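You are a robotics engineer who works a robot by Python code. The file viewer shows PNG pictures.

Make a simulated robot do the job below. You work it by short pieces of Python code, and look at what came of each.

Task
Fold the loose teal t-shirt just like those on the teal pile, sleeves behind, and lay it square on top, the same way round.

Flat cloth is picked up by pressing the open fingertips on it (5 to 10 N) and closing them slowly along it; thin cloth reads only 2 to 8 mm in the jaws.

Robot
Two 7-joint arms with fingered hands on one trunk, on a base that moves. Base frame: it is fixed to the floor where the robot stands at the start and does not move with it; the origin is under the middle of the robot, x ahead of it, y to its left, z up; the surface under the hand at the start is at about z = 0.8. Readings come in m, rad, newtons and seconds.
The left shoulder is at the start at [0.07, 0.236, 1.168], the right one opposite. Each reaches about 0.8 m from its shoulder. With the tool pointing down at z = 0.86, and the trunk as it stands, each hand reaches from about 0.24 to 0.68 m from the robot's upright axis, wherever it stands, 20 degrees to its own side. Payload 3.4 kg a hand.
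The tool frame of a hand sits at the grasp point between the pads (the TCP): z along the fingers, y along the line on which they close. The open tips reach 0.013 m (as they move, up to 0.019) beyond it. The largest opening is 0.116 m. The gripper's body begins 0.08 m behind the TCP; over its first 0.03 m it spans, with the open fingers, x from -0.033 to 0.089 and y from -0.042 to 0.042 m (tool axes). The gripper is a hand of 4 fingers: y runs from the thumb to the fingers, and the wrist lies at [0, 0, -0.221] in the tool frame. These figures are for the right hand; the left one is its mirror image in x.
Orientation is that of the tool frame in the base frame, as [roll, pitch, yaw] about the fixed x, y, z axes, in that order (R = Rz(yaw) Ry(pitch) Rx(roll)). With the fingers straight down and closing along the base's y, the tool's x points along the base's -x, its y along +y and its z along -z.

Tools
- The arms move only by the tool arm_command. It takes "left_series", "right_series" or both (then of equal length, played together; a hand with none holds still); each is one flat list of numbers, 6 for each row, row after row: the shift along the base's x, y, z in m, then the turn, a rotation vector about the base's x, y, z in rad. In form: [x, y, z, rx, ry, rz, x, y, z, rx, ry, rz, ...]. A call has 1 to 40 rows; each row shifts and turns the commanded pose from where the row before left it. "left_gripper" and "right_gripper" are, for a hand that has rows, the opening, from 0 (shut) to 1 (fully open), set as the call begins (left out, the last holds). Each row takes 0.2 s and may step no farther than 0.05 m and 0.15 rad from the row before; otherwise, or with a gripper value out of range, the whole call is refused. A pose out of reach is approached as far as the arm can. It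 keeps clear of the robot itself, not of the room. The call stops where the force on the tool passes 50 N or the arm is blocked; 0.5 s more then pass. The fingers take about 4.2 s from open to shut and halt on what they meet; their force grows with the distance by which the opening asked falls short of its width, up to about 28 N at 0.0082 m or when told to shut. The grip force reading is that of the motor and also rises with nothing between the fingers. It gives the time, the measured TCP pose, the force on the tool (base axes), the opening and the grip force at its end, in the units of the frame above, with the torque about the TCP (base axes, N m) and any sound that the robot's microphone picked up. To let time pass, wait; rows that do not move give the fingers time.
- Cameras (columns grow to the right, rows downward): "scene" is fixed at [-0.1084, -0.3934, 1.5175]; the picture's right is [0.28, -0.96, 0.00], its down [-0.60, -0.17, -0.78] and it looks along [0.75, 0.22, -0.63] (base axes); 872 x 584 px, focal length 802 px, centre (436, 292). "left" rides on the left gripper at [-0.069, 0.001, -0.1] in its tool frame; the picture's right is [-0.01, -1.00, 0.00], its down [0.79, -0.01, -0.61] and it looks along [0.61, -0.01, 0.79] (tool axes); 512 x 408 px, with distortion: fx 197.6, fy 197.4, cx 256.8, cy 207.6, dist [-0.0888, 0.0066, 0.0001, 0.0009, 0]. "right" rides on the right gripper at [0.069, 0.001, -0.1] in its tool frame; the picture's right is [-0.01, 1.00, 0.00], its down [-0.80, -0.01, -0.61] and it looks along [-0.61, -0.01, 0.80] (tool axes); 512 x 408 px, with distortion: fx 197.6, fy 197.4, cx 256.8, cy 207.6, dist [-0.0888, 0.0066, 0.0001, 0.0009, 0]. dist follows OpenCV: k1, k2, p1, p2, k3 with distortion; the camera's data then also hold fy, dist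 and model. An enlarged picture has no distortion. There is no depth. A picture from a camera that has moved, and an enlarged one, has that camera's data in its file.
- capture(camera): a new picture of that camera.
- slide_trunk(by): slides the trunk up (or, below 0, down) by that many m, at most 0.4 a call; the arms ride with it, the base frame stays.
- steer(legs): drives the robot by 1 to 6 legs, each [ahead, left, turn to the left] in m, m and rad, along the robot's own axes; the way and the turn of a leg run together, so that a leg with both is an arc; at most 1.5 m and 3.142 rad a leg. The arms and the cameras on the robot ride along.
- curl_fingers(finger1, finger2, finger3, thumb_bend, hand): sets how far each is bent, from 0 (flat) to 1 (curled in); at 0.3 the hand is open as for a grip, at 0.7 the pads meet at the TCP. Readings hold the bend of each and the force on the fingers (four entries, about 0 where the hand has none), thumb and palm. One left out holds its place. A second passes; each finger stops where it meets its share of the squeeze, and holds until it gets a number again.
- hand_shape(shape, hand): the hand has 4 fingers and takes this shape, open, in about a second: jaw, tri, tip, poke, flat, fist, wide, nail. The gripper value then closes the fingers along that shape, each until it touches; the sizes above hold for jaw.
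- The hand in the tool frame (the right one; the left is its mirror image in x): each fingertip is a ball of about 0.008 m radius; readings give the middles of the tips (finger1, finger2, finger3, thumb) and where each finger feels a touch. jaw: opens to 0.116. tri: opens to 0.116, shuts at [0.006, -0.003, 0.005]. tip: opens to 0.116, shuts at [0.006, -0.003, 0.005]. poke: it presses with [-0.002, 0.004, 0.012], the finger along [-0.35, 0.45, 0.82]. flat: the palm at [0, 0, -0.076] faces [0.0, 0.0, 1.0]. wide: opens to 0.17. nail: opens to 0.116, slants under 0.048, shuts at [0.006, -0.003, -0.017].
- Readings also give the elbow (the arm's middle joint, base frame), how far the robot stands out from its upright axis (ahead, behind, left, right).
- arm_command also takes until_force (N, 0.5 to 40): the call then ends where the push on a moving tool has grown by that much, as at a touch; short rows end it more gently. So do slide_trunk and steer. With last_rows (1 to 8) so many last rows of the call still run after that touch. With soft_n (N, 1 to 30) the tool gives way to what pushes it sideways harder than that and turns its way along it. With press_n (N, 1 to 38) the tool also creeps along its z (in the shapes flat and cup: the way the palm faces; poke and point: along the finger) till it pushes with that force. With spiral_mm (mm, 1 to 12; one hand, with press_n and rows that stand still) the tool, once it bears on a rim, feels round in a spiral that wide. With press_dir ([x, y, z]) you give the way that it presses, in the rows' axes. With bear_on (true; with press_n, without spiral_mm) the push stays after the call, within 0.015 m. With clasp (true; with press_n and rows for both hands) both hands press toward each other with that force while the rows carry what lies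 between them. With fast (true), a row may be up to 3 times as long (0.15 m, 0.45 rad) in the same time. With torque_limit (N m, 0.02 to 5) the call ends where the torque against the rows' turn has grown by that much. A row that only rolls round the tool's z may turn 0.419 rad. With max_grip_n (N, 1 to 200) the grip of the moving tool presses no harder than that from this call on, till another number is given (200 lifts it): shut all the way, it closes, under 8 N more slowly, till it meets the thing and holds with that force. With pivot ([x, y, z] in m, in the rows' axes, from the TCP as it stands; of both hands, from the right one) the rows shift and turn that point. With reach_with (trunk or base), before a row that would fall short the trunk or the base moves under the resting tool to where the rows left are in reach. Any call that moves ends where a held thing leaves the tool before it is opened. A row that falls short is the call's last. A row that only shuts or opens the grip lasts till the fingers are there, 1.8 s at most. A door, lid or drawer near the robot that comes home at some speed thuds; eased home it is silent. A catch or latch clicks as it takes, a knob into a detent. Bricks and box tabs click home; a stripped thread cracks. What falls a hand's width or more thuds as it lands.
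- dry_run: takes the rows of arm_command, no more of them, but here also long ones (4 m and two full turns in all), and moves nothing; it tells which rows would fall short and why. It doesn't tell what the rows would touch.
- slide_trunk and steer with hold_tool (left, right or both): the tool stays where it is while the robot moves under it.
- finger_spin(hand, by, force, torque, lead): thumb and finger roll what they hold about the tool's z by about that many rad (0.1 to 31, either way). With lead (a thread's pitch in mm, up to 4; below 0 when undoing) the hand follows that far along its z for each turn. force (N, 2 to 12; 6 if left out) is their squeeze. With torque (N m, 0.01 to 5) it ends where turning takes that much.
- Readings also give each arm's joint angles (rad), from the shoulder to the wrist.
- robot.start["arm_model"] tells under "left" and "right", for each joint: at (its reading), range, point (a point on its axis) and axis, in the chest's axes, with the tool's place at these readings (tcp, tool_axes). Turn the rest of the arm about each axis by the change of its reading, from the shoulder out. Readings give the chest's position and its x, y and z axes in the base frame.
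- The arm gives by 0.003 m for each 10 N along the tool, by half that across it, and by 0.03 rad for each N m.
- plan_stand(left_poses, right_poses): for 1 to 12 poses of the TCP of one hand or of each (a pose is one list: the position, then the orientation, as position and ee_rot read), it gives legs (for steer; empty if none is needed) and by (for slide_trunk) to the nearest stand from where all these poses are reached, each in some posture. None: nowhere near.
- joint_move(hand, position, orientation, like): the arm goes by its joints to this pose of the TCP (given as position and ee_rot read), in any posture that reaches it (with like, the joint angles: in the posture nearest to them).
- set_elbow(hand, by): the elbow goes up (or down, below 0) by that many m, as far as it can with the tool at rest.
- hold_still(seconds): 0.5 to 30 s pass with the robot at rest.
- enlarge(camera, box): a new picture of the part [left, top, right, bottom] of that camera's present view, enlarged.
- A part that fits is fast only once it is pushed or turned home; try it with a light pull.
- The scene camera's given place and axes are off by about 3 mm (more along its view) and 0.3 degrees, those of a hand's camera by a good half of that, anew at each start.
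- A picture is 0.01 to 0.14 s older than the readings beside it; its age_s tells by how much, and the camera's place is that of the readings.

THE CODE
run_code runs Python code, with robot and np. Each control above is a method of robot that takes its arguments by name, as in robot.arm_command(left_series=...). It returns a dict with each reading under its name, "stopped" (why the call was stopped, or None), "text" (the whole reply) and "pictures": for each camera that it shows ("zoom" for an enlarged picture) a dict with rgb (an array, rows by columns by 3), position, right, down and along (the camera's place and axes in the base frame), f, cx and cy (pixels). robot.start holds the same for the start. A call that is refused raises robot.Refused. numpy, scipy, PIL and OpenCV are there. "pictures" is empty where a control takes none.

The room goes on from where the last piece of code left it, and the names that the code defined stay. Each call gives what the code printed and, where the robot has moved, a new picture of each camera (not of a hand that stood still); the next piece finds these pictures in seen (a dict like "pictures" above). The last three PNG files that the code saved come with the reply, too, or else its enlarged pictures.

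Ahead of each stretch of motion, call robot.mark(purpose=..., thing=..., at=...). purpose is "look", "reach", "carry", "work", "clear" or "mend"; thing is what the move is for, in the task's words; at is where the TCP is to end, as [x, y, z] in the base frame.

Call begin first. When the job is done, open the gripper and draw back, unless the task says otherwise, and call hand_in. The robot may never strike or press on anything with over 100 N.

Request:
begin()

```text
The code runs in /workdir/runs/start0.
t: 0.0
left_position: [0.4111, -0.0139, 1.0543]
left_ee_rot: [3.14, 0.0, 3.142]
left_force: [0.0, 0.0, 0.0]
left_ft_torque: [0.0, 0.0, 0.0]
left_grip_width: 0.1159
left_finger_force: 0.2
left_shape: jaw
left_bend: [0.3, 0.3, 0.3, 0.3]
left_finger forces: [0.0, 0.0, 0.0, 0.1, 0.1, 0.0]
left_fingertips: [[-0.0184, 0.0668, 0.005], [0.0191, 0.066, 0.0045], [0.0189, -0.066, 0.0043], [-0.0178, -0.0659, 0.0053]]
left_joint angles: [1.682, 0.248, -1.36, 1.653, -1.442, 1.796, -0.14]
left_elbow: [0.34, 0.276, 1.205]
right_position: [0.3195, -0.4307, 1.1477]
right_ee_rot: [3.14, 0.0, 3.142]
right_force: [0.0, 0.0, 0.0]
right_ft_torque: [0.0, 0.0, 0.0]
right_grip_width: 0.1159
right_finger_force: 0.1
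right_shape: jaw
right_bend: [0.3, 0.3, 0.3, 0.3]
right_finger forces: [0.0, 0.0, 0.0, 0.0, 0.0, 0.1]
right_fingertips: [[0.0194, 0.0663, 0.0043], [-0.0195, 0.0657, 0.0044], [-0.0189, -0.0659, 0.0047], [0.0195, -0.0663, 0.0044]]
right_joint angles: [0.623, 1.906, -0.138, 1.948, -1.107, 1.918, 1.901]
right_elbow: [0.043, -0.496, 1.255]
trunk travel left (down, up): [-0.675, 0.265]
robot x, y, heading: [0.0003, 0.0005, 0.001]
stands out: [0.51, 0.26, 0.34, 0.57]
chest position: [0.0024, -0.0018, 1.1683]
chest axes: [[1.0, 0.0, -0.0021], [0.0, 1.0, 0.0015], [0.0021, -0.0015, 1.0]]
at 0 s; pictures: scene, right, left
```

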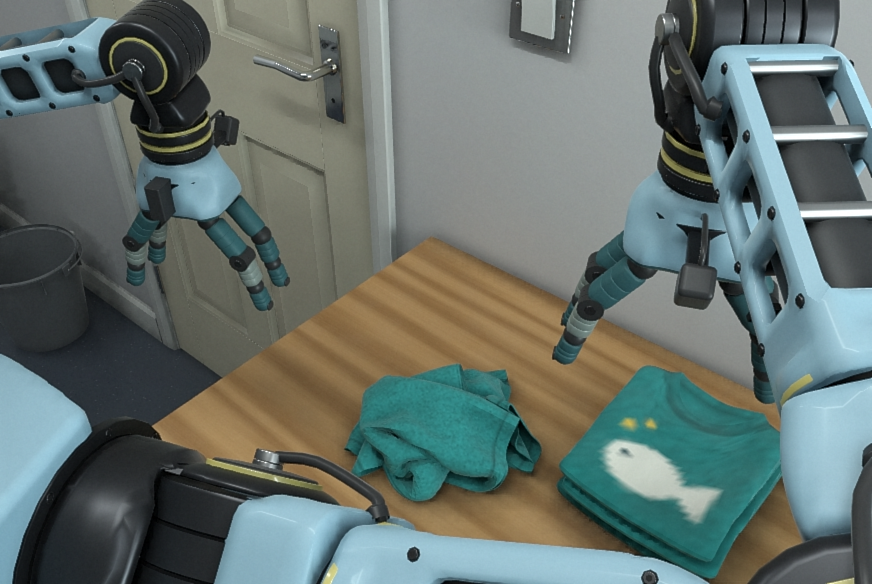

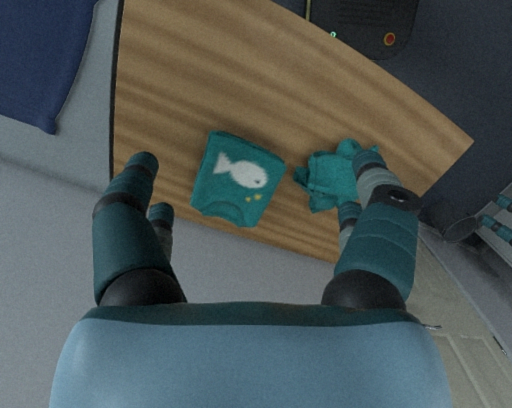

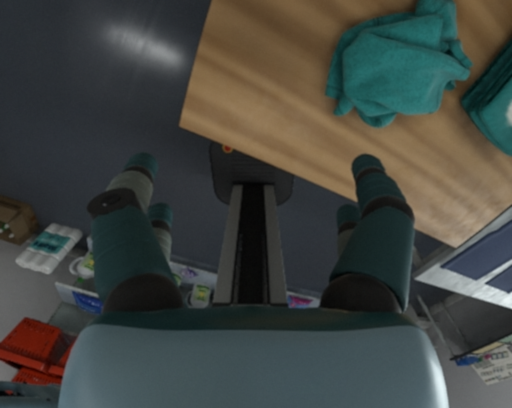

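```python
import numpy as np, cv2
from PIL import Image
print(robot.start.keys())
for k,v in robot.start['pictures'].items():
    print(k, {a:b for a,b in v.items() if a!='rgb'})
print(robot.start['arm_model'])
z1=robot.enlarge(camera='scene', box=[320,330,570,520])
z2=robot.enlarge(camera='scene', box=[540,340,810,584])
z3=robot.enlarge(camera='right', box=[170,110,400,250])
```

```text
dict_keys(['stopped', 'text', 't', 'left_position', 'left_ee_rot', 'left_force', 'left_ft_torque', 'left_grip_width', 'left_finger_force', 'left_shape', 'left_bend', 'left_finger forces', 'left_fingertips', 'left_joint angles', 'left_elbow', 'right_position', 'right_ee_rot', 'right_force', 'right_ft_torque', 'right_grip_width', 'right_finger_force', 'right_shape', 'right_bend', 'right_finger forces', 'right_fingertips', 'right_joint angles', 'right_elbow', 'trunk travel left (down, up)', 'robot x, y, heading', 'stands out', 'chest position', 'chest axes', 'pictures', 'arm_model'])
scene {'position': array([-0.1084, -0.3934,  1.5175]), 'right': array([ 0.28, -0.96,  0.  ]), 'down': array([-0.6001, -0.175 , -0.7805]), 'along': array([ 0.7493,  0.2185, -0.6251]), 'f': 802.3, 'cx': 436.0, 'cy': 292.0, 'age_s': 0.061}
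right {'position': array([ 0.2509, -0.4305,  1.2481]), 'right': array([9.4e-03, 1.0e+00, 1.0e-04]), 'down': array([ 0.7954, -0.0075,  0.6059]), 'along': array([ 0.6059, -0.0055, -0.7955]), 'f': 197.6, 'cx': 256.8, 'cy': 207.6, 'fy': 197.4, 'dist': array([-0.0888,  0.0066,  0.0001,  0.0009,  0.    ]), 'model': 'radial', 'age_s': 0.023}
left {'position': array([ 0.4794, -0.0135,  1.1547]), 'right': array([ 8.7e-03, -1.0e+00,  4.0e-04]), 'down': array([-0.7946, -0.0066,  0.6071]), 'along': array([-0.6071, -0.0056, -0.7946]), 'f': 197.6, 'cx': 256.8, 'cy': 207.6, 'fy': 197.4, 'dist': array([-0.0888,  0.0066,  0.0001,  0.0009,  0.    ]), 'model': 'radial', 'age_s': 0.032}
{'left': {'at': [1.6832, 0.24784, -1.36031, 1.6537, -1.44094, 1.79647, -0.13928], 'range': [[-1.15192, 2.96706], [-0.40143, 2.56563], [-2.56563, 2.56563], [0.03491, 2.51327], [-2.86234, 2.86234], [-2.00713, 2.00713], [-3.00197, 3.00197]], 'point': [[0.0676, 0.171, 0.0], [0.0676, 0.2379, -0.0001], [0.1466, 0.258, 0.0089], [0.3371, 0.2778, 0.0368], [0.3782, 0.1889, 0.0625], [0.4058, -0.0102, 0.1093], [0.406, -0.0103, 0.0543]], 'axis': [[0.0, -1.0, 0.0015], [-0.1143, 0.0015, 0.9934], [-0.9631, -0.2455, -0.1104], [0.1626, -0.204, -0.9654], [-0.134, 0.9648, -0.2264], [0.9904, 0.1384, 0.0035], [-0.0039, 0.0021, 1.0]], 'slides': [False, False, False, False, False, False, False], 'tcp': [0.4067, -0.0107, -0.1122], 'tool_axes': [[-1.0, 0.0004, -0.0039], [0.0004, 1.0, -0.0021], [0.0039, -0.0021, -1.0]]}, 'right': {'at': [0.62343, 1.90573, -0.13858, 1.94709, -1.10636, 1.91794, 1.90101], 'range': [[-1.15192, 2.96706], [-0.40143, 2.56563], [-2.56563, 2.56563], [0.03491, 2.51327], [-2.86234, 2.86234], [-2.00713, 2.00713], [-3.00197, 3.00197]], 'point': [[0.0676, -0.1674, 0.0005], [0.0676, -0.2343, 0.0006], [0.0518, -0.3118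, 0.0226], [0.0401, -0.4938, 0.0874], [0.1305, -0.4898, 0.1329], [0.3139, -0.4268, 0.2036], [0.3141, -0.4269, 0.1486]], 'axis': [[0.0, -1.0, 0.0015], [-0.8106, -0.0009, -0.5856], [-0.1925, -0.944, 0.2679], [-0.4357, 0.3268, 0.8387], [0.8885, 0.3053, 0.3427], [-0.324, 0.9461, -0.0028], [0.0034, -0.0018, -1.0]], 'slides': [False, False, False, False, False, False, False], 'tcp': [0.3147, -0.4272, -0.0178], 'tool_axes': [[-1.0, 0.0002, -0.0034], [0.0002, 1.0, -0.0018], [0.0034, -0.0018, -1.0]]}}
at 0 s; pictures: 002_zoom.png, 003_zoom.png, 004_zoom.png
```

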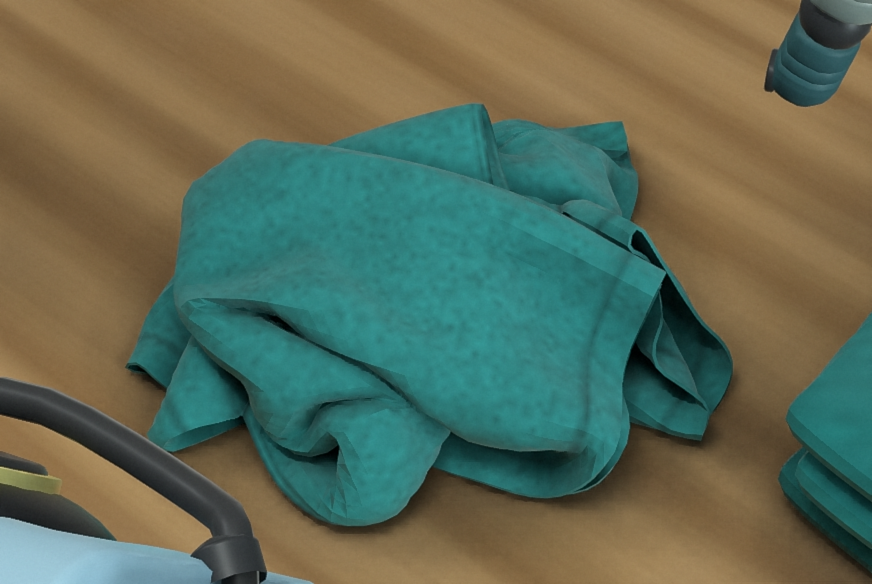

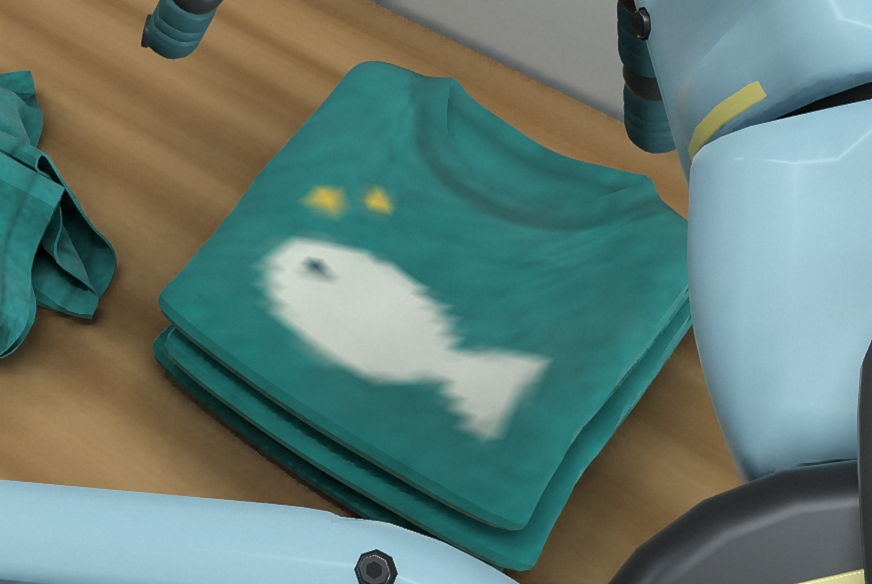

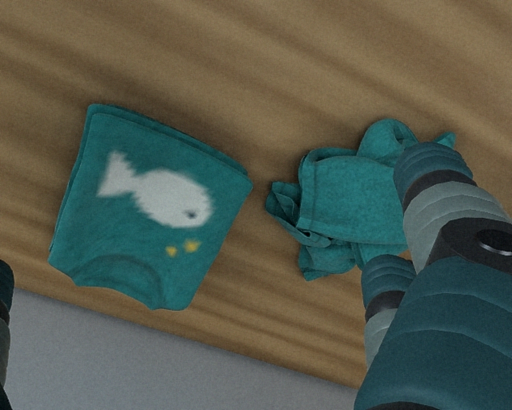

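```python
def proj(cam,P):
    P=np.asarray(P,float); d=P-cam['position']
    x=d@cam['right']; y=d@cam['down']; z=d@cam['along']
    z=np.where(z>1e-3,z,1e-3)
    x=x/z; y=y/z
    if 'dist' in cam and cam.get('dist') is not None:
        k1,k2,p1,p2,k3=cam['dist']; r2=x*x+y*y
        bad=r2>4.5
        s=1+k1*r2+k2*r2*r2+k3*r2**3
        xd=x*s+2*p1*x*y+p2*(r2+2*x*x); yd=y*s+p1*(r2+2*y*y)+2*p2*x*y
        x=np.where(bad,1e3,xd); y=np.where(bad,1e3,yd)
    return np.stack([cam['f']*x+cam['cx'], cam.get('fy',cam['f'])*y+cam['cy']],-1)
def ray(cam,u,v):
    x=(u-cam['cx'])/cam['f']; y=(v-cam['cy'])/cam.get('fy',cam['f'])
    if 'dist' in cam and cam.get('dist') is not None:
        k1,k2,p1,p2,k3=cam['dist']; x0,y0=x,y
        for _ in range(60):
            r2=x*x+y*y; s=1+k1*r2+k2*r2*r2+k3*r2**3
            x,y=(x0-2*p1*x*y-p2*(r2+2*x*x))/s,(y0-p1*(r2+2*y*y)-2*p2*x*y)/s
    d=cam['along']+x*cam['right']+y*cam['down']
    return d/np.linalg.norm(d)
def bp(cam,u,v,z):
    d=ray(cam,u,v); t=(z-cam['position'][2])/d[2]
    return cam['position']+t*d
def tri(obs):
    A=np.zeros((3,3));b=np.zeros(3)
    for cam,u,v in obs:
        d=ray(cam,u,v);M=np.eye(3)-np.outer(d,d);A+=M;b+=M@cam['position']
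    P=np.linalg.solve(A,b)
    return P,[np.round(proj(cam,P)-[u,v],1) for cam,u,v in obs]
def topdown(cam,z,xr=(0.0,0.9),yr=(-0.9,0.35),res=0.0015,grid=0.1):
    xs=np.arange(xr[1],xr[0],-res); ys=np.arange(yr[1],yr[0],-res)
    X,Y=np.meshgrid(xs,ys,indexing='ij')
    uv=proj(cam,np.stack([X,Y,np.full_like(X,z)],-1)).astype(np.float32)
    im=cv2.remap(np.ascontiguousarray(cam['rgb']),uv[...,0],uv[...,1],cv2.INTER_CUBIC)
    if grid:
        ov=im.copy()
        for x in np.arange(np.ceil(xr[0]/grid)*grid,xr[1],grid):
            r=int(round((xr[1]-x)/res)); cv2.line(ov,(0,r),(im.shape[1],r),(255,255,255),1)
        for y in np.arange(np.ceil(yr[0]/grid)*grid,yr[1],grid):
            c=int(round((yr[1]-y)/res)); cv2.line(ov,(c,0),(c,im.shape[0]),(255,255,255),1)
        im=cv2.addWeighted(ov,0.25,im,0.75,0)
        for x in np.arange(np.ceil(xr[0]/grid)*grid,xr[1],grid):
            r=int(round((xr[1]-x)/res)); cv2.putText(im,'%.2f'%x,(2,r-2),0,0.4,(255,255,0),1)
        for y in np.arange(np.ceil(yr[0]/grid)*grid,yr[1],grid):
            c=int(round((yr[1]-y)/res)); cv2.putText(im,'%.2f'%y,(c+2,12),0,0.4,(255,255,0),1)
    return im
def save(im,name): Image.fromarray(im).save(name)
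S0=robot.start['pictures']
print(tri([(S0['scene'],432,237),(S0['right'],474,142)]))
print('eye',tri([(S0['scene'],626,451),(S0['right'],256,182)]))
print('near-left corner',tri([(S0['left'],180,125),(S0['right'],474,142)]))
for n in ['scene','right','left']:
    save(topdown(S0[n],0.8),'td_%s.png'%n)
```

```text
(array([ 0.2968103 , -0.28899307,  1.18126389]), [array([23.8, 56.5]), array([59.5, 55.9])])
eye (array([ 0.46710651, -0.43178545,  0.8727837 ]), [array([2.3, 0.9]), array([1.1, 0.2])])
near-left corner (array([0.38839867, 0.12152268, 0.79828655]), [array([-0.2,  0.5]), array([-0.4,  0.2])])
at 0 s; pictures: td_scene.png, td_right.png, td_left.png
```

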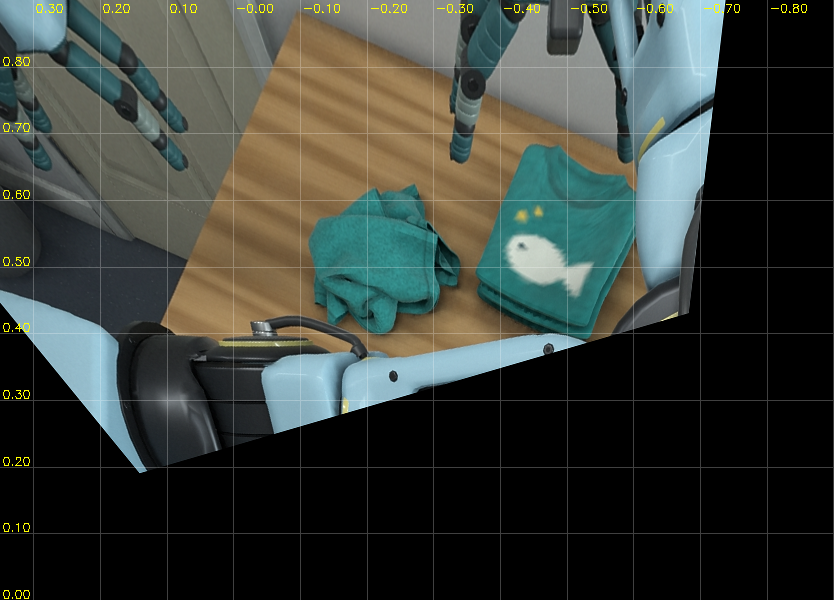

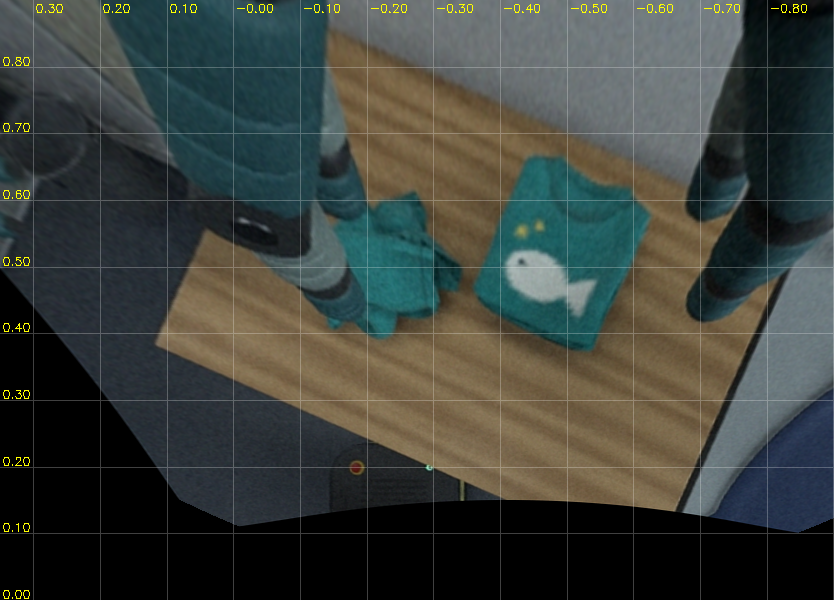

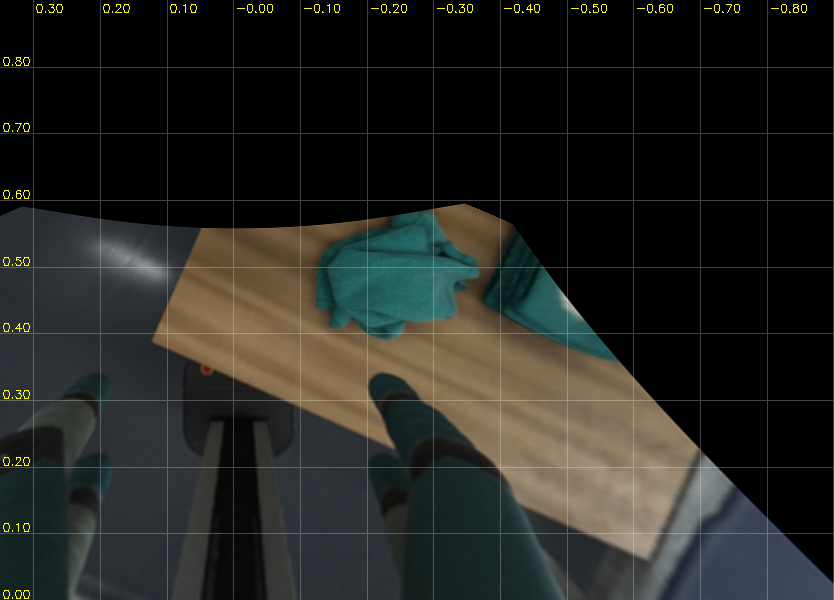

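```python
za=robot.enlarge(camera='left', box=[320,0,490,135])
zb=robot.enlarge(camera='scene', box=[440,370,560,500])
zc=robot.enlarge(camera='right', box=[285,130,385,220])
print({a:b for a,b in za['pictures']['zoom'].items() if a!='rgb'}, za['pictures']['zoom']['rgb'].shape)
print({a:b for a,b in zb['pictures']['zoom'].items() if a!='rgb'}, zb['pictures']['zoom']['rgb'].shape)
import os; print(os.listdir('.'), os.cpu_count())
```

```text
{'position': array([ 0.4794, -0.0135,  1.1547]), 'right': array([ 8.7e-03, -1.0e+00,  4.0e-04]), 'down': array([-0.7946, -0.0066,  0.6071]), 'along': array([-0.6071, -0.0056, -0.7946]), 'f': 386.3, 'cx': -117.1, 'cy': 554.5, 'age_s': 0.032} (410, 512, 3)
{'position': array([-0.1084, -0.3934,  1.5175]), 'right': array([ 0.28, -0.96,  0.  ]), 'down': array([-0.6001, -0.175 , -0.7805]), 'along': array([ 0.7493,  0.2185, -0.6251]), 'f': 3604.0, 'cx': 148.5, 'cy': -350.4, 'age_s': 0.061} (584, 872, 3)
['now.json', '.link', '.new', '.mark', 'td_right.png', 'td_left.png', '.shown', 'td_scene.png', 'printed.txt', 'pics'] 2
at 0 s; pictures: 005_zoom.png, 006_zoom.png, 007_zoom.png
```

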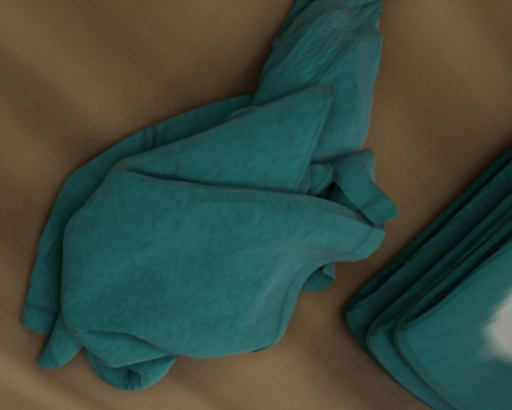

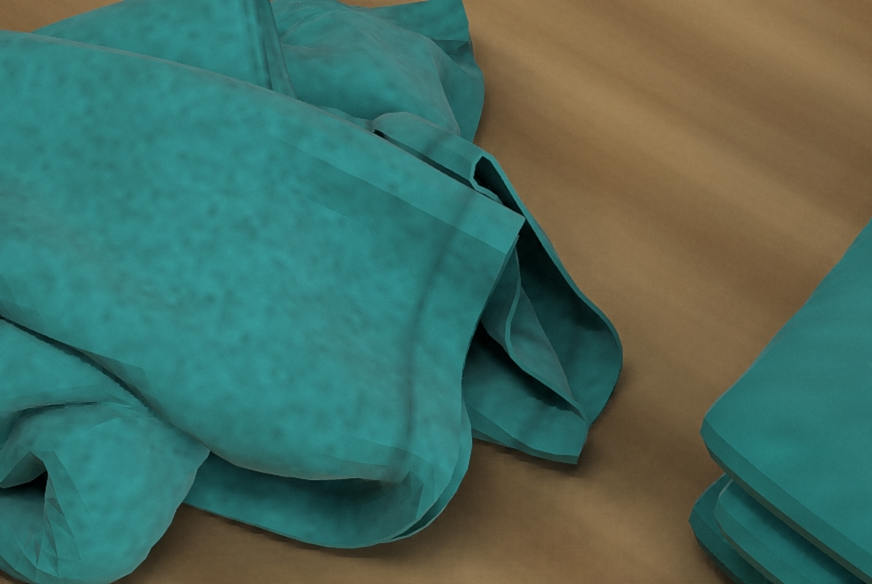

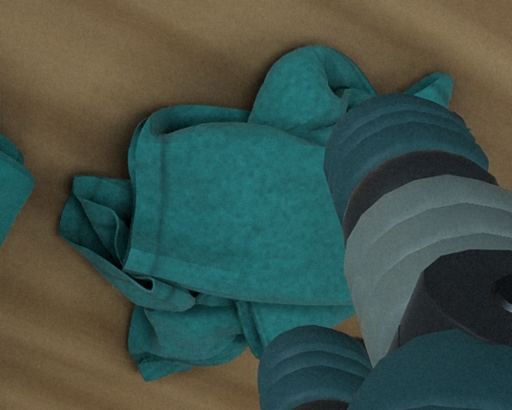

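```python
Z={}
Z['heapL']=za['pictures']['zoom'];Z['heapS2']=zb['pictures']['zoom'];Z['heapR']=zc['pictures']['zoom'];Z['heapS']=z1['pictures']['zoom'];Z['pileS']=z2['pictures']['zoom']
Z['pileL']=robot.enlarge(camera='left', box=[427,30,512,160])['pictures']['zoom']
Z['pileR']=robot.enlarge(camera='right', box=[180,122,298,234])['pictures']['zoom']
Z['pileS2']=robot.enlarge(camera='scene', box=[545,450,745,584])['pictures']['zoom']
```

```text
at 0 s; pictures: 008_zoom.png, 009_zoom.png, 010_zoom.png
```

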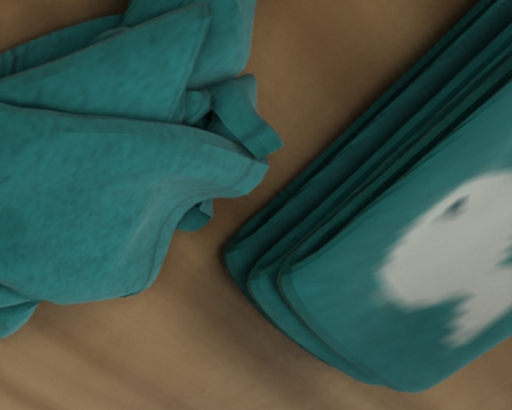

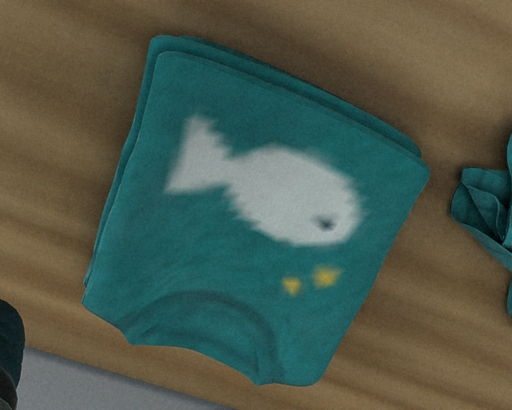

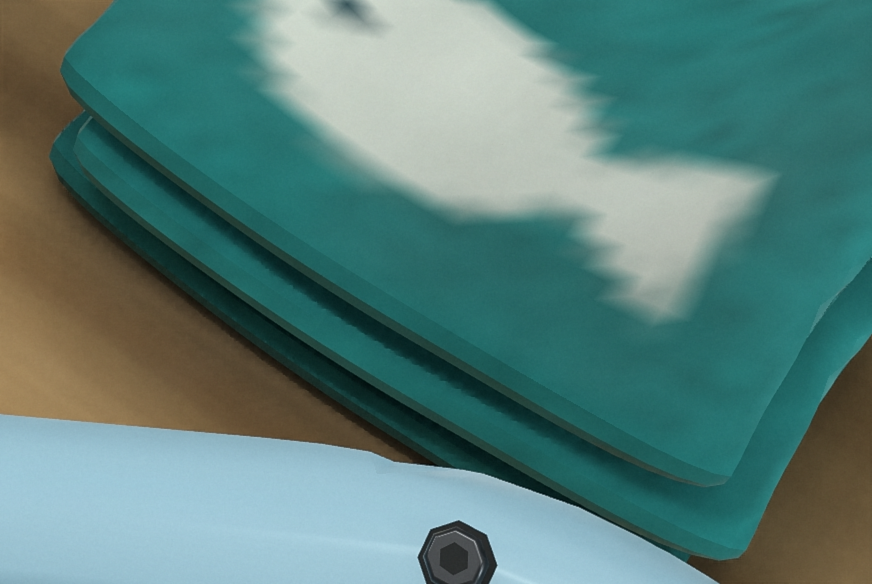

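```python
TH=np.radians(-23.7)
O=np.array([0.388,0.1215,0.0])
EW=np.array([np.cos(TH),np.sin(TH),0]); EU=np.array([np.sin(TH),-np.cos(TH),0]); EZ=np.array([0,0,1.])
def T(u,w,z): return O+u*EU+w*EW+z*EZ
def toT(P):
    d=np.asarray(P,float)-O; return np.round(np.array([d@EU,d@EW,d[...,2]]).T,4)
def tdT(cam,z,ur=(-0.1,0.9),wr=(-0.1,0.62),res=0.0012,grid=0.05):
    ws=np.arange(wr[1],wr[0],-res); us=np.arange(ur[0],ur[1],res)
    W,U=np.meshgrid(ws,us,indexing='ij')
    P=O+U[...,None]*EU+W[...,None]*EW+z*EZ
    uv=proj(cam,P).astype(np.float32)
    im=cv2.remap(np.ascontiguousarray(cam['rgb']),uv[...,0],uv[...,1],cv2.INTER_CUBIC)
    if grid:
        ov=im.copy()
        gw=np.arange(np.ceil(wr[0]/grid)*grid,wr[1],grid); gu=np.arange(np.ceil(ur[0]/grid)*grid,ur[1],grid)
        for w in gw:
            r=int(round((wr[1]-w)/res)); cv2.line(ov,(0,r),(im.shape[1],r),(255,255,255),1)
        for u in gu:
            c=int(round((u-ur[0])/res)); cv2.line(ov,(c,0),(c,im.shape[0]),(255,255,255),1)
        im=cv2.addWeighted(ov,0.2,im,0.8,0)
        for w in gw:
            r=int(round((wr[1]-w)/res)); cv2.putText(im,'%.2f'%w,(2,r-2),0,0.38,(255,255,0),1)
        for u in gu:
            c=int(round((u-ur[0])/res)); cv2.putText(im,'%.2f'%u,(c+2,12),0,0.38,(255,255,0),1)
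    return im
def ptri(name,obs):
    P,e=tri(obs); print(name,'base',np.round(P,4),'table',toT(P),e); return P
ptri('eye',[(Z['pileS'],316,266),(Z['pileR'],326,223),(Z['pileL'],456,208)])
ptri('tail1',[(Z['pileS'],550,359),(Z['pileR'],166,192)])
ptri('collarL',[(Z['pileS'],455,79),(Z['pileR'],260,385)])
ptri('collarR',[(Z['pileS'],650,177),(Z['pileR'],132,344)])
ptri('NL',[(Z['pileS'],160,300),(Z['pileR'],430,170),(Z['pileL'],284,272)])
ptri('NR',[(Z['pileS'],520,528),(Z['pileR'],160,53)])
ptri('FL',[(Z['pileS'],365,62),(Z['pileR'],315,384)])
ptri('hem corner A',[(Z['heapS2'],526,217),(Z['heapR'],124,272),(Z['heapL'],385,231)])
ptri('hem corner B',[(Z['heapS2'],578,463),(Z['heapR'],74,176),(Z['heapL'],328,288)])
ptri('hem bend',[(Z['heapS2'],482,152),(Z['heapL'],372,150)])
ptri('sleeve?',[(Z['heapS'],482,104),(Z['heapL'],331,86)])
ptri('far',[(Z['heapS'],622,122),(Z['heapR'],146,380)])
ptri('nl',[(Z['heapS'],168,451),(Z['heapL'],45,367),(Z['heapR'],450,74)])
ptri('nl2',[(Z['heapS'],127,366),(Z['heapL'],23,325)])
for uv in [(432,237),(155,424),(780,408)]: print(toT(bp(S0['scene'],*uv,0.8)))
for uv in [(474,142),(125,0),(112,180),(250,0),(335,262)]: print(toT(bp(S0['right'],*uv,0.8)))
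for uv in [(180,125),(457,247),(211,0)]: print(toT(bp(S0['left'],*uv,0.8)))
save(tdT(Z['pileR'],0.87,(0.35,0.68),(0.17,0.52),0.0005),'a.png')
save(tdT(Z['pileS'],0.87,(0.35,0.68),(0.17,0.52),0.0005),'b.png')
```

```text
eye base [ 0.477  -0.4295  0.859 ] table [0.4688 0.303  0.859 ] [array([0.6, 4.3]), array([1.1, 3.4]), array([-0.5,  1.1])]
tail1 base [ 0.4453 -0.5256  0.8717] table [0.5694 0.3126 0.8717] [array([-0.6,  0. ]), array([-0.4,  0.1])]
collarL base [ 0.6009 -0.4795  0.8732] table [0.4648 0.4365 0.8732] [array([-1. , -0.2]), array([-0.6,  0. ])]
collarR base [ 0.568  -0.5689  0.8658] table [0.5598 0.4423 0.8658] [array([-1.5,  0.8]), array([-0.9,  0.7])]
NL base [ 0.4442 -0.366   0.8527] table [0.4238 0.2474 0.8527] [array([-0.9,  4.3]), array([0. , 3.9]), array([-0.3,  1.2])]
NR base [ 0.3664 -0.5179  0.8642] table [0.5941 0.2372 0.8642] [array([ 1.7, -0. ]), array([ 1.1, -0.2])]
FL base [ 0.6007 -0.4384  0.8729] table [0.4272 0.4198 0.8729] [array([1.2, 0.6]), array([0.8, 0.2])]
hem corner A base [ 0.496  -0.3133  0.8552] table [0.3547 0.2736 0.8552] [array([-1.3,  4. ]), array([0.6, 0.6]), array([ 2.3, -1.3])]
hem corner B base [ 0.4629 -0.3376  0.8111] table [0.3902 0.2531 0.8111] [array([ 5.2, -1.2]), array([-0.6,  4.4]), array([-6. ,  4.2])]
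hem bend base [ 0.5324 -0.2955  0.8367] table [0.3238 0.2998 0.8367] [array([-1.5,  1.9]), array([ 1.9, -1.2])]
sleeve? base [ 0.5484 -0.2306  0.8684] table [0.2579 0.2884 0.8684] [array([-0.8,  1. ]), array([ 1.7, -1.4])]
far base [ 0.5971 -0.2774  0.8249] table [0.2812 0.3518 0.8249] [array([1.7, 3.4]), array([1.6, 1.9])]
nl base [ 0.4083 -0.1496  0.8052] table [0.2401 0.1276 0.8052] [array([-8.5, -2. ]), array([0.4, 1.6]), array([-7. ,  2.5])]
nl2 base [ 0.44   -0.1241  0.8057] table [0.204  0.1463 0.8057] [array([-1.6,  0.7]), array([ 0.9, -0.6])]
[0.0025 0.5406 0.8   ]
[0.001  0.0329 0.8   ]
[0.5596 0.5345 0.8   ]
[ 1.4e-03 -2.0e-04  8.0e-01]
[0.8177 0.0817 0.8   ]
[0.8241 0.4779 0.8   ]
[0.6106 0.0094 0.8   ]
[0.0603 0.5293 0.8   ]
[5.e-04 2.e-03 8.e-01]
[0.8145 0.0023 0.8   ]
[-0.002   0.1854  0.8   ]
at 0 s; pictures: a.png, b.png
```

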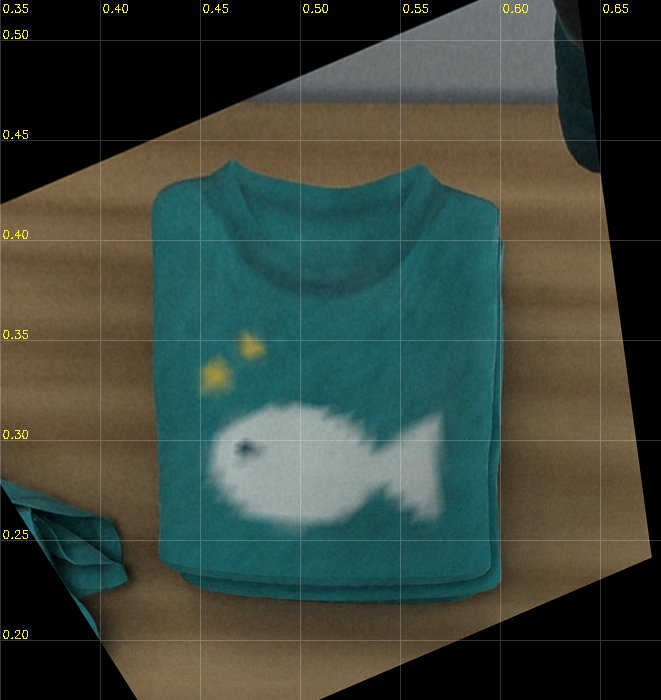

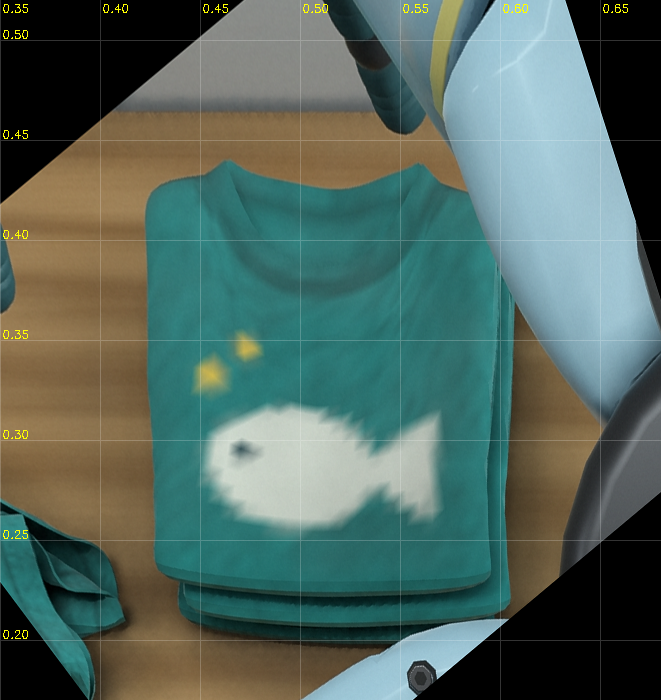

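```python
for uv in [(178,348),(90,288),(215,372)]: print('floor/wall',toT(bp(S0['scene'],*uv,0.0)))
ptri('estop',[(S0['left'],227,149),(S0['right'],390,39)])
ptri('switch',[(S0['scene'],540,40),(S0['right'],330,330)]) if 0 else None
from scipy.spatial.transform import Rotation as Rot
AM=robot.start['arm_model']
def fk(hand,q):
    m=AM[hand]; R=np.eye(3); t=np.zeros(3); pts=[]
    for i in range(7):
        p=np.array(m['point'][i]); a=np.array(m['axis'][i]); a=a/np.linalg.norm(a)
        pts.append(R@p+t)
        Ri=Rot.from_rotvec(a*(q[i]-m['at'][i])).as_matrix()
        t=R@(p-Ri@p)+t; R=R@Ri
    return R@np.array(m['tcp'])+t, R@np.array(m['tool_axes']).T, np.array(pts)
for h in ['left','right']:
    p,R,pts=fk(h,AM[h]['at']); print(np.round(np.linalg.norm(pts[3]-pts[1]),3),np.round(np.linalg.norm(pts[5]-pts[3]),3),np.round(np.linalg.norm(p-pts[5]),3))
Z['baseL']=robot.enlarge(camera='left', box=[150,100,360,310])['pictures']['zoom']
Z['baseR']=robot.enlarge(camera='right', box=[270,0,450,100])['pictures']['zoom']
```

```text
floor/wall [-0.9361  0.5525 -0.    ]
floor/wall [-1.3658  0.5431  0.    ]
floor/wall [-0.7805  0.5589  0.    ]
estop base [0.1358 0.1246 0.246 ] table [ 0.0986 -0.2321  0.246 ] [array([ 0.1, -0.1]), array([ 0.2, -0.1])]
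0.275 0.305 0.222
0.275 0.305 0.221
at 0 s; pictures: 011_zoom.png, 012_zoom.png
```

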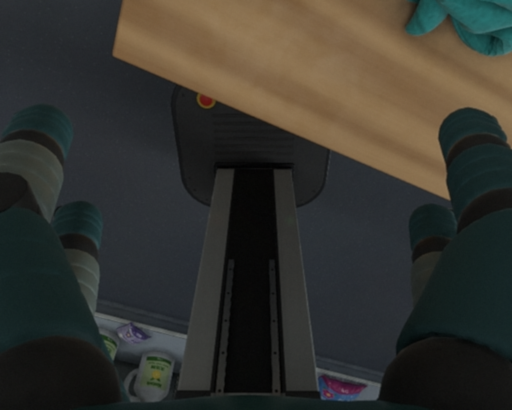

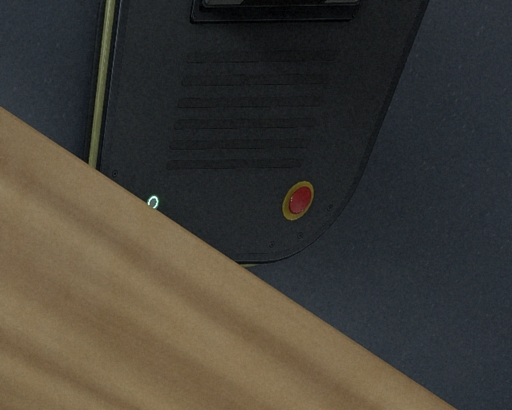

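```python
print(bp(Z['baseR'],255,265,0.22), bp(Z['baseR'],330,225,0.22))
def leg_to(r,u,w,head):
    x,y,h=r['robot x, y, heading']
    d=(T(u,w,0)[:2]-[x,y]); c,s=np.cos(h),np.sin(h)
    d=np.array([c*d[0]+s*d[1],-s*d[0]+c*d[1]]); th=head-h
    if abs(th)>1e-4:
        V=np.array([[np.sin(th),-(1-np.cos(th))],[1-np.cos(th),np.sin(th)]])/th
        d=np.linalg.solve(V,d)
    return [float(d[0]),float(d[1]),float(th)]
leg=leg_to(robot.start,0.22,-0.24,TH); print(leg)
robot.mark(purpose='reach',thing='loose teal t-shirt',at=[0.45,-0.16,1.054])
r=robot.steer(legs=[leg]); print(r['text'])
```

```text
[0.21987012 0.09570174 0.22      ] [0.16609563 0.20703851 0.22      ]
[0.07508057804677144, 0.03220106679251373, -0.41464303272265607]
t: 1.8
left_position: [0.4493, -0.1618, 1.0547]
left_ee_rot: [3.14, 0.0, 2.726]
left_force: [0.4, 0.8, 0.9]
left_ft_torque: [-0.14, 0.06, -0.01]
left_grip_width: 0.1159
left_finger_force: 0.1
left_shape: jaw
left_bend: [0.3, 0.3, 0.3, 0.3]
left_finger forces: [0.0, 0.1, 0.0, 0.1, 0.0, 0.0]
left_fingertips: [[-0.0184, 0.0668, 0.005], [0.0191, 0.066, 0.0045], [0.0189, -0.066, 0.0043], [-0.0178, -0.0659, 0.0053]]
left_joint angles: [1.684, 0.248, -1.36, 1.655, -1.44, 1.798, -0.138]
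left_elbow: [0.502, 0.132, 1.205]
right_position: [0.1977, -0.5069, 1.1481]
right_ee_rot: [3.14, 0.0, 2.728]
right_force: [-0.6, 0.1, -0.2]
right_ft_torque: [0.0, -0.09, -0.03]
right_grip_width: 0.1159
right_finger_force: 0.1
right_shape: jaw
right_bend: [0.3, 0.3, 0.3, 0.3]
right_finger forces: [0.0, 0.0, 0.0, 0.1, 0.0, 0.0]
right_fingertips: [[0.0194, 0.0663, 0.0043], [-0.0195, 0.0657, 0.0044], [-0.0189, -0.0659, 0.0047], [0.0195, -0.0663, 0.0044]]
right_joint angles: [0.627, 1.906, -0.141, 1.946, -1.105, 1.918, 1.899]
right_elbow: [-0.081, -0.455, 1.255]
trunk travel left (down, up): [-0.675, 0.265]
robot x, y, heading: [0.083, 0.0166, -0.409]
stands out: [0.5, 0.26, 0.34, 0.57]
chest position: [0.0805, 0.0135, 1.1683]
chest axes: [[0.9154, -0.4025, -0.0014], [0.4025, 0.9154, 0.0014], [0.0007, -0.0019, 1.0]]
at 2 s; pictures: scene, right, left
```

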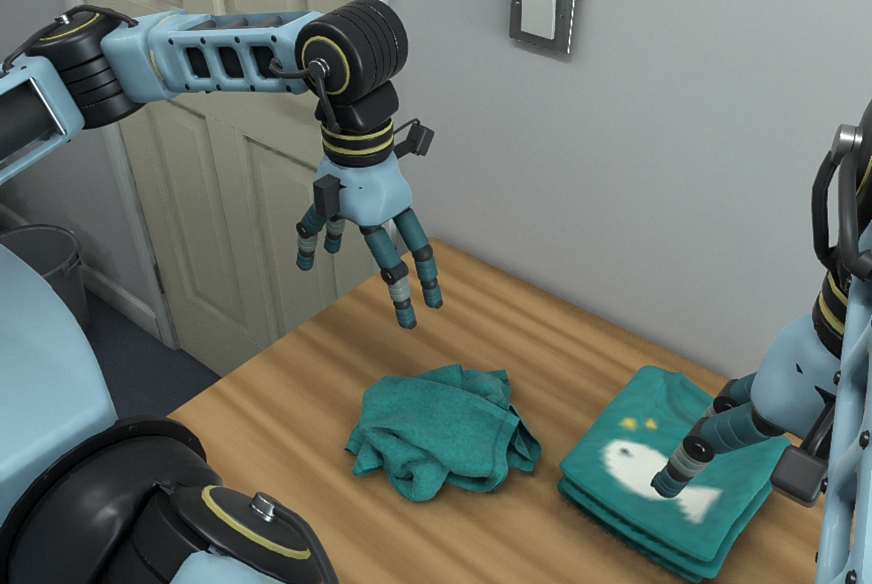

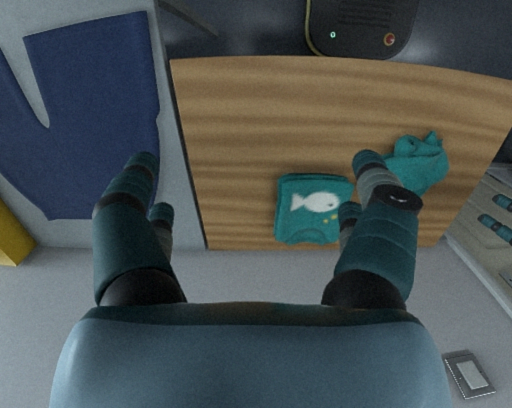

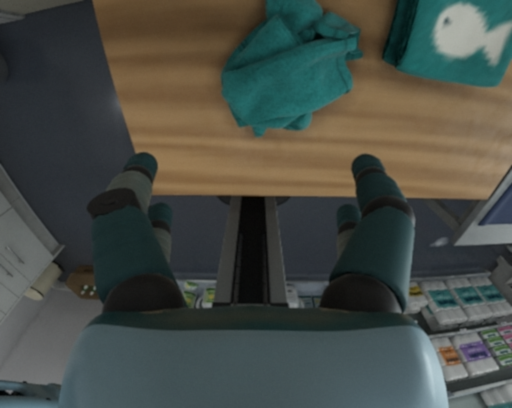

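```python
Z['heapL2']=robot.enlarge(camera='left', box=[210,0,380,140])['pictures']['zoom']
Z['heapR2']=robot.enlarge(camera='right', box=[370,120,460,200])['pictures']['zoom']
Z['heapL3']=robot.enlarge(camera='left', box=[290,0,375,70])['pictures']['zoom']
```

```text
at 2 s; pictures: 015_zoom.png, 016_zoom.png, 017_zoom.png
```

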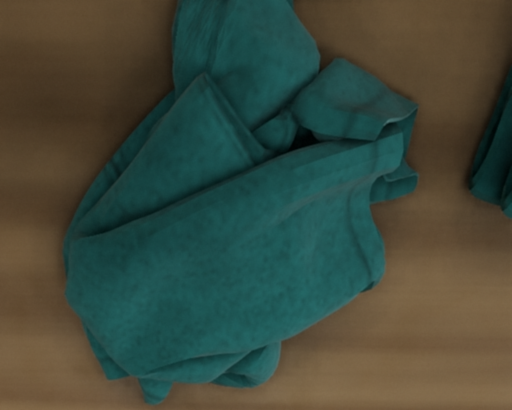

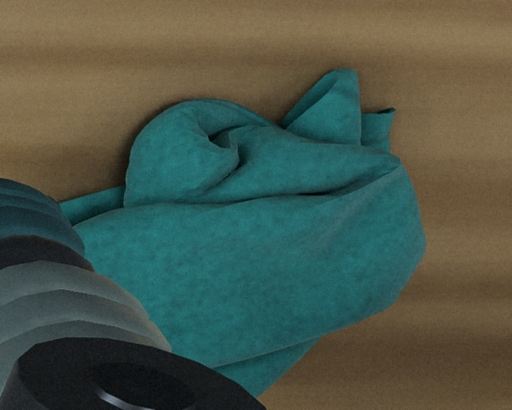

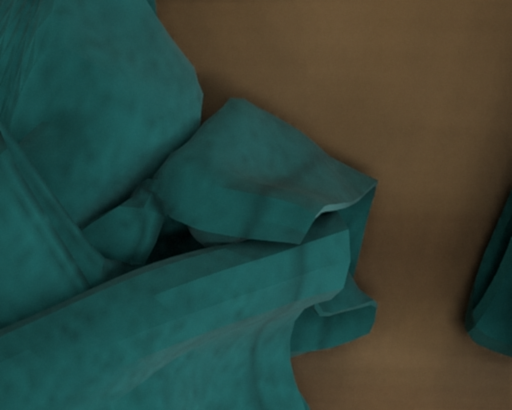

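```python
ptri('A top',[(Z['heapS2'],526,217),(Z['heapR'],124,272),(Z['heapL'],385,231),(Z['heapL3'],349,229)])
ptri('A strip',[(Z['heapS2'],507,253),(Z['heapL3'],350,262)])
ptri('B',[(Z['heapS2'],578,463),(Z['heapR'],74,176),(Z['heapL3'],371,333)])
ptri('bend',[(Z['heapS2'],482,152),(Z['heapL3'],301,243),(Z['heapL'],372,150)])
ptri('bend',[(Z['heapS2'],482,152),(Z['heapL3'],301,243)])
ptri('bulge',[(Z['heapS2'],622,355),(Z['heapL3'],377,181),(Z['heapR'],59,232)])
ptri('sleeve',[(Z['heapS'],482,104),(Z['heapL'],331,86),(Z['heapL2'],205,72)])
ptri('leftfold',[(Z['heapS'],260,140),(Z['heapL'],120,162),(Z['heapL2'],75,240)])
ptri('nl',[(Z['heapS'],168,451),(Z['heapL2'],152,403),(Z['heapR2'],348,68)])
# plane sweep
def sweep(cams,ur,wr,zs,res=0.001,win=15):
    ws=np.arange(wr[1],wr[0],-res); us=np.arange(ur[0],ur[1],res)
    W,U=np.meshgrid(ws,us,indexing='ij'); sc=[]
    gs=[cv2.GaussianBlur(np.log(c['rgb'][...,1].astype(np.float32)+5),(0,0),1.2) for c in cams]
    for z in zs:
        P=O+U[...,None]*EU+W[...,None]*EW+z*EZ; ims=[]
        for c,g in zip(cams,gs):
            uv=proj(c,P).astype(np.float32); im=cv2.remap(g,uv[...,0],uv[...,1],cv2.INTER_LINEAR,borderMode=cv2.BORDER_REPLICATE)
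            im=im-cv2.GaussianBlur(im,(0,0),4); im=im/np.sqrt(cv2.GaussianBlur(im*im,(0,0),4)+1e-5); ims.append(im)
        s=0;n=0
        for i in range(len(ims)):
            for j in range(i): s=s+cv2.GaussianBlur(ims[i]*ims[j],(0,0),win/3); n+=1
        sc.append(s/n)
    sc=np.array(sc); return np.array(zs)[sc.argmax(0)],sc.max(0)
H,C=sweep([Z['heapL'],Z['heapL2']],(0.15,0.45),(0.1,0.4),np.arange(0.795,0.90,0.001))
v=cv2.applyColorMap(np.clip((H-0.8)/0.1*255,0,255).astype(np.uint8),cv2.COLORMAP_JET)[...,::-1].copy(); v[C<0.35]=0
a=tdT(Z['heapL2'],0.86,(0.15,0.45),(0.1,0.4),0.0005)
save(np.hstack([a[:600,:600],cv2.resize(v,(600,600),interpolation=0)]),'a.png')
np.set_printoptions(linewidth=200,suppress=True)
print(np.round(np.arange(0.15,0.45,0.001)[50:230:10],2))
for i in range(80,260,10): print(round(0.4-i*0.001,2),np.where(C[i,50:230:10]>0.35,np.round((H[i,50:230:10]-0.8)*1000),-1).astype(int))
```

```text
A top base [ 0.4957 -0.3133  0.8555] table [0.3548 0.2733 0.8555] [array([-1.5,  4.2]), array([0.8, 0.4]), array([ 2.4, -0.6]), array([-0.2, -2.1])]
A strip base [ 0.4873 -0.3123  0.8535] table [0.3573 0.2653 0.8535] [array([ 6.2, -2.4]), array([-5.5,  5.9])]
B base [ 0.4628 -0.3368  0.809 ] table [0.3896 0.2527 0.809 ] [array([1.3, 3.9]), array([0.3, 2.6]), array([-0.9,  2.6])]
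bend base [ 0.5152 -0.2955  0.851 ] table [0.3307 0.284  0.851 ] [array([-12.7,  10.7]), array([-36.3, -69.7]), array([ 3.7, 36.1])]
bend base [ 0.4994 -0.2983  0.8703] table [0.3396 0.2707 0.8703] [array([-10.8,   4. ]), array([ 10.5, -11.7])]
bulge base [ 0.4995 -0.3412  0.8082] table [0.3788 0.2881 0.8082] [array([1.9, 5.9]), array([-1.5,  4.4]), array([0.5, 3.7])]
sleeve base [ 0.549  -0.2308  0.868 ] table [0.2579 0.289  0.868 ] [array([0.2, 0.9]), array([ 2.4, -2.9]), array([-0.2,  2.3])]
leftfold base [ 0.5229 -0.148   0.8497] table [0.1926 0.2318 0.8497] [array([-5.3,  3. ]), array([3.2, 2.5]), array([-2.5, -5.1])]
nl base [ 0.4091 -0.1483  0.8038] table [0.2386 0.1277 0.8038] [array([-10.9,  -1.9]), array([2.1, 0.4]), array([-7.5,  5. ])]
[0.2  0.21 0.22 0.23 0.24 0.25 0.26 0.27 0.28 0.29 0.3  0.31 0.32 0.33 0.34 0.35 0.36 0.37]
0.32 [-5 -4 -3 -5 12 10 -1 13 -1 -1 32 -1 37 66 -1 14 -1 -1]
0.31 [-3 -2 -3 11 16 36 43 44 -1 -1 34 34 -1 -1 -1 33 21 -1]
0.3 [-3 -2 28 -1 19 37 44 -1 -1 -1 -1 36 96 87 34 -1 -1 50]
0.29 [-3 -2 -1  0 25 -1 -1 -1 50 51 48 26 79 -1 20 -1 -1  7]
0.28 [-2  0  5 34 -1 -1 99 68 66 65 50 52 -1 60 22 -1 -1 49]
0.27 [ 2  7 19 45 66 -1 69 67 66 56 53 55 59 60 59 56 53 -1]
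0.26 [10 19 48 61 64 66 65 59 58 57 56 -1 62 61 60 58 43 20]
0.25 [14 32 52 54 58 55 58 61 -1 -1 -1 69 29 97 -5 -5 28 -1]
0.24 [99 51 53 55 57 58 71 72 72 71 59 45 46 -1 35 32 28  7]
0.23 [52 54 -1 -1 68 69 69 70 64 61 60 58 50 -1 53 52 32 27]
0.22 [57 -1 65 67 67 58 60 61 61 59 58 57 -1 -1 -1 52 35 31]
0.21 [57 58 62 60 57 57 57 57 57 56 55 53 52 48 46 -1 49 -1]
0.2 [52 56 56 54 53 55 56 56 55 54 53 52 51 49 47 42 19 -1]
0.19 [-1 53 50 49 50 55 57 57 57 56 54 96 51 48 30 19  5 -5]
0.18 [35 33 47 46 50 54 57 57 57 56 42 -1 41 33 21  9 -3 52]
0.17 [35 35 -1 45 50 52 52 50 49 48 42 25 22 -1 -1  3 -2 -1]
0.16 [-1 32 -1 44 43 43 42 47 44 28 28 26 21 -1 -1  3 -1 -3]
0.15 [ 3 78 -1 62 62 -1 33 31 27 24 25 26 20 19 92 86 80 74]
at 2 s; pictures: a.png
```

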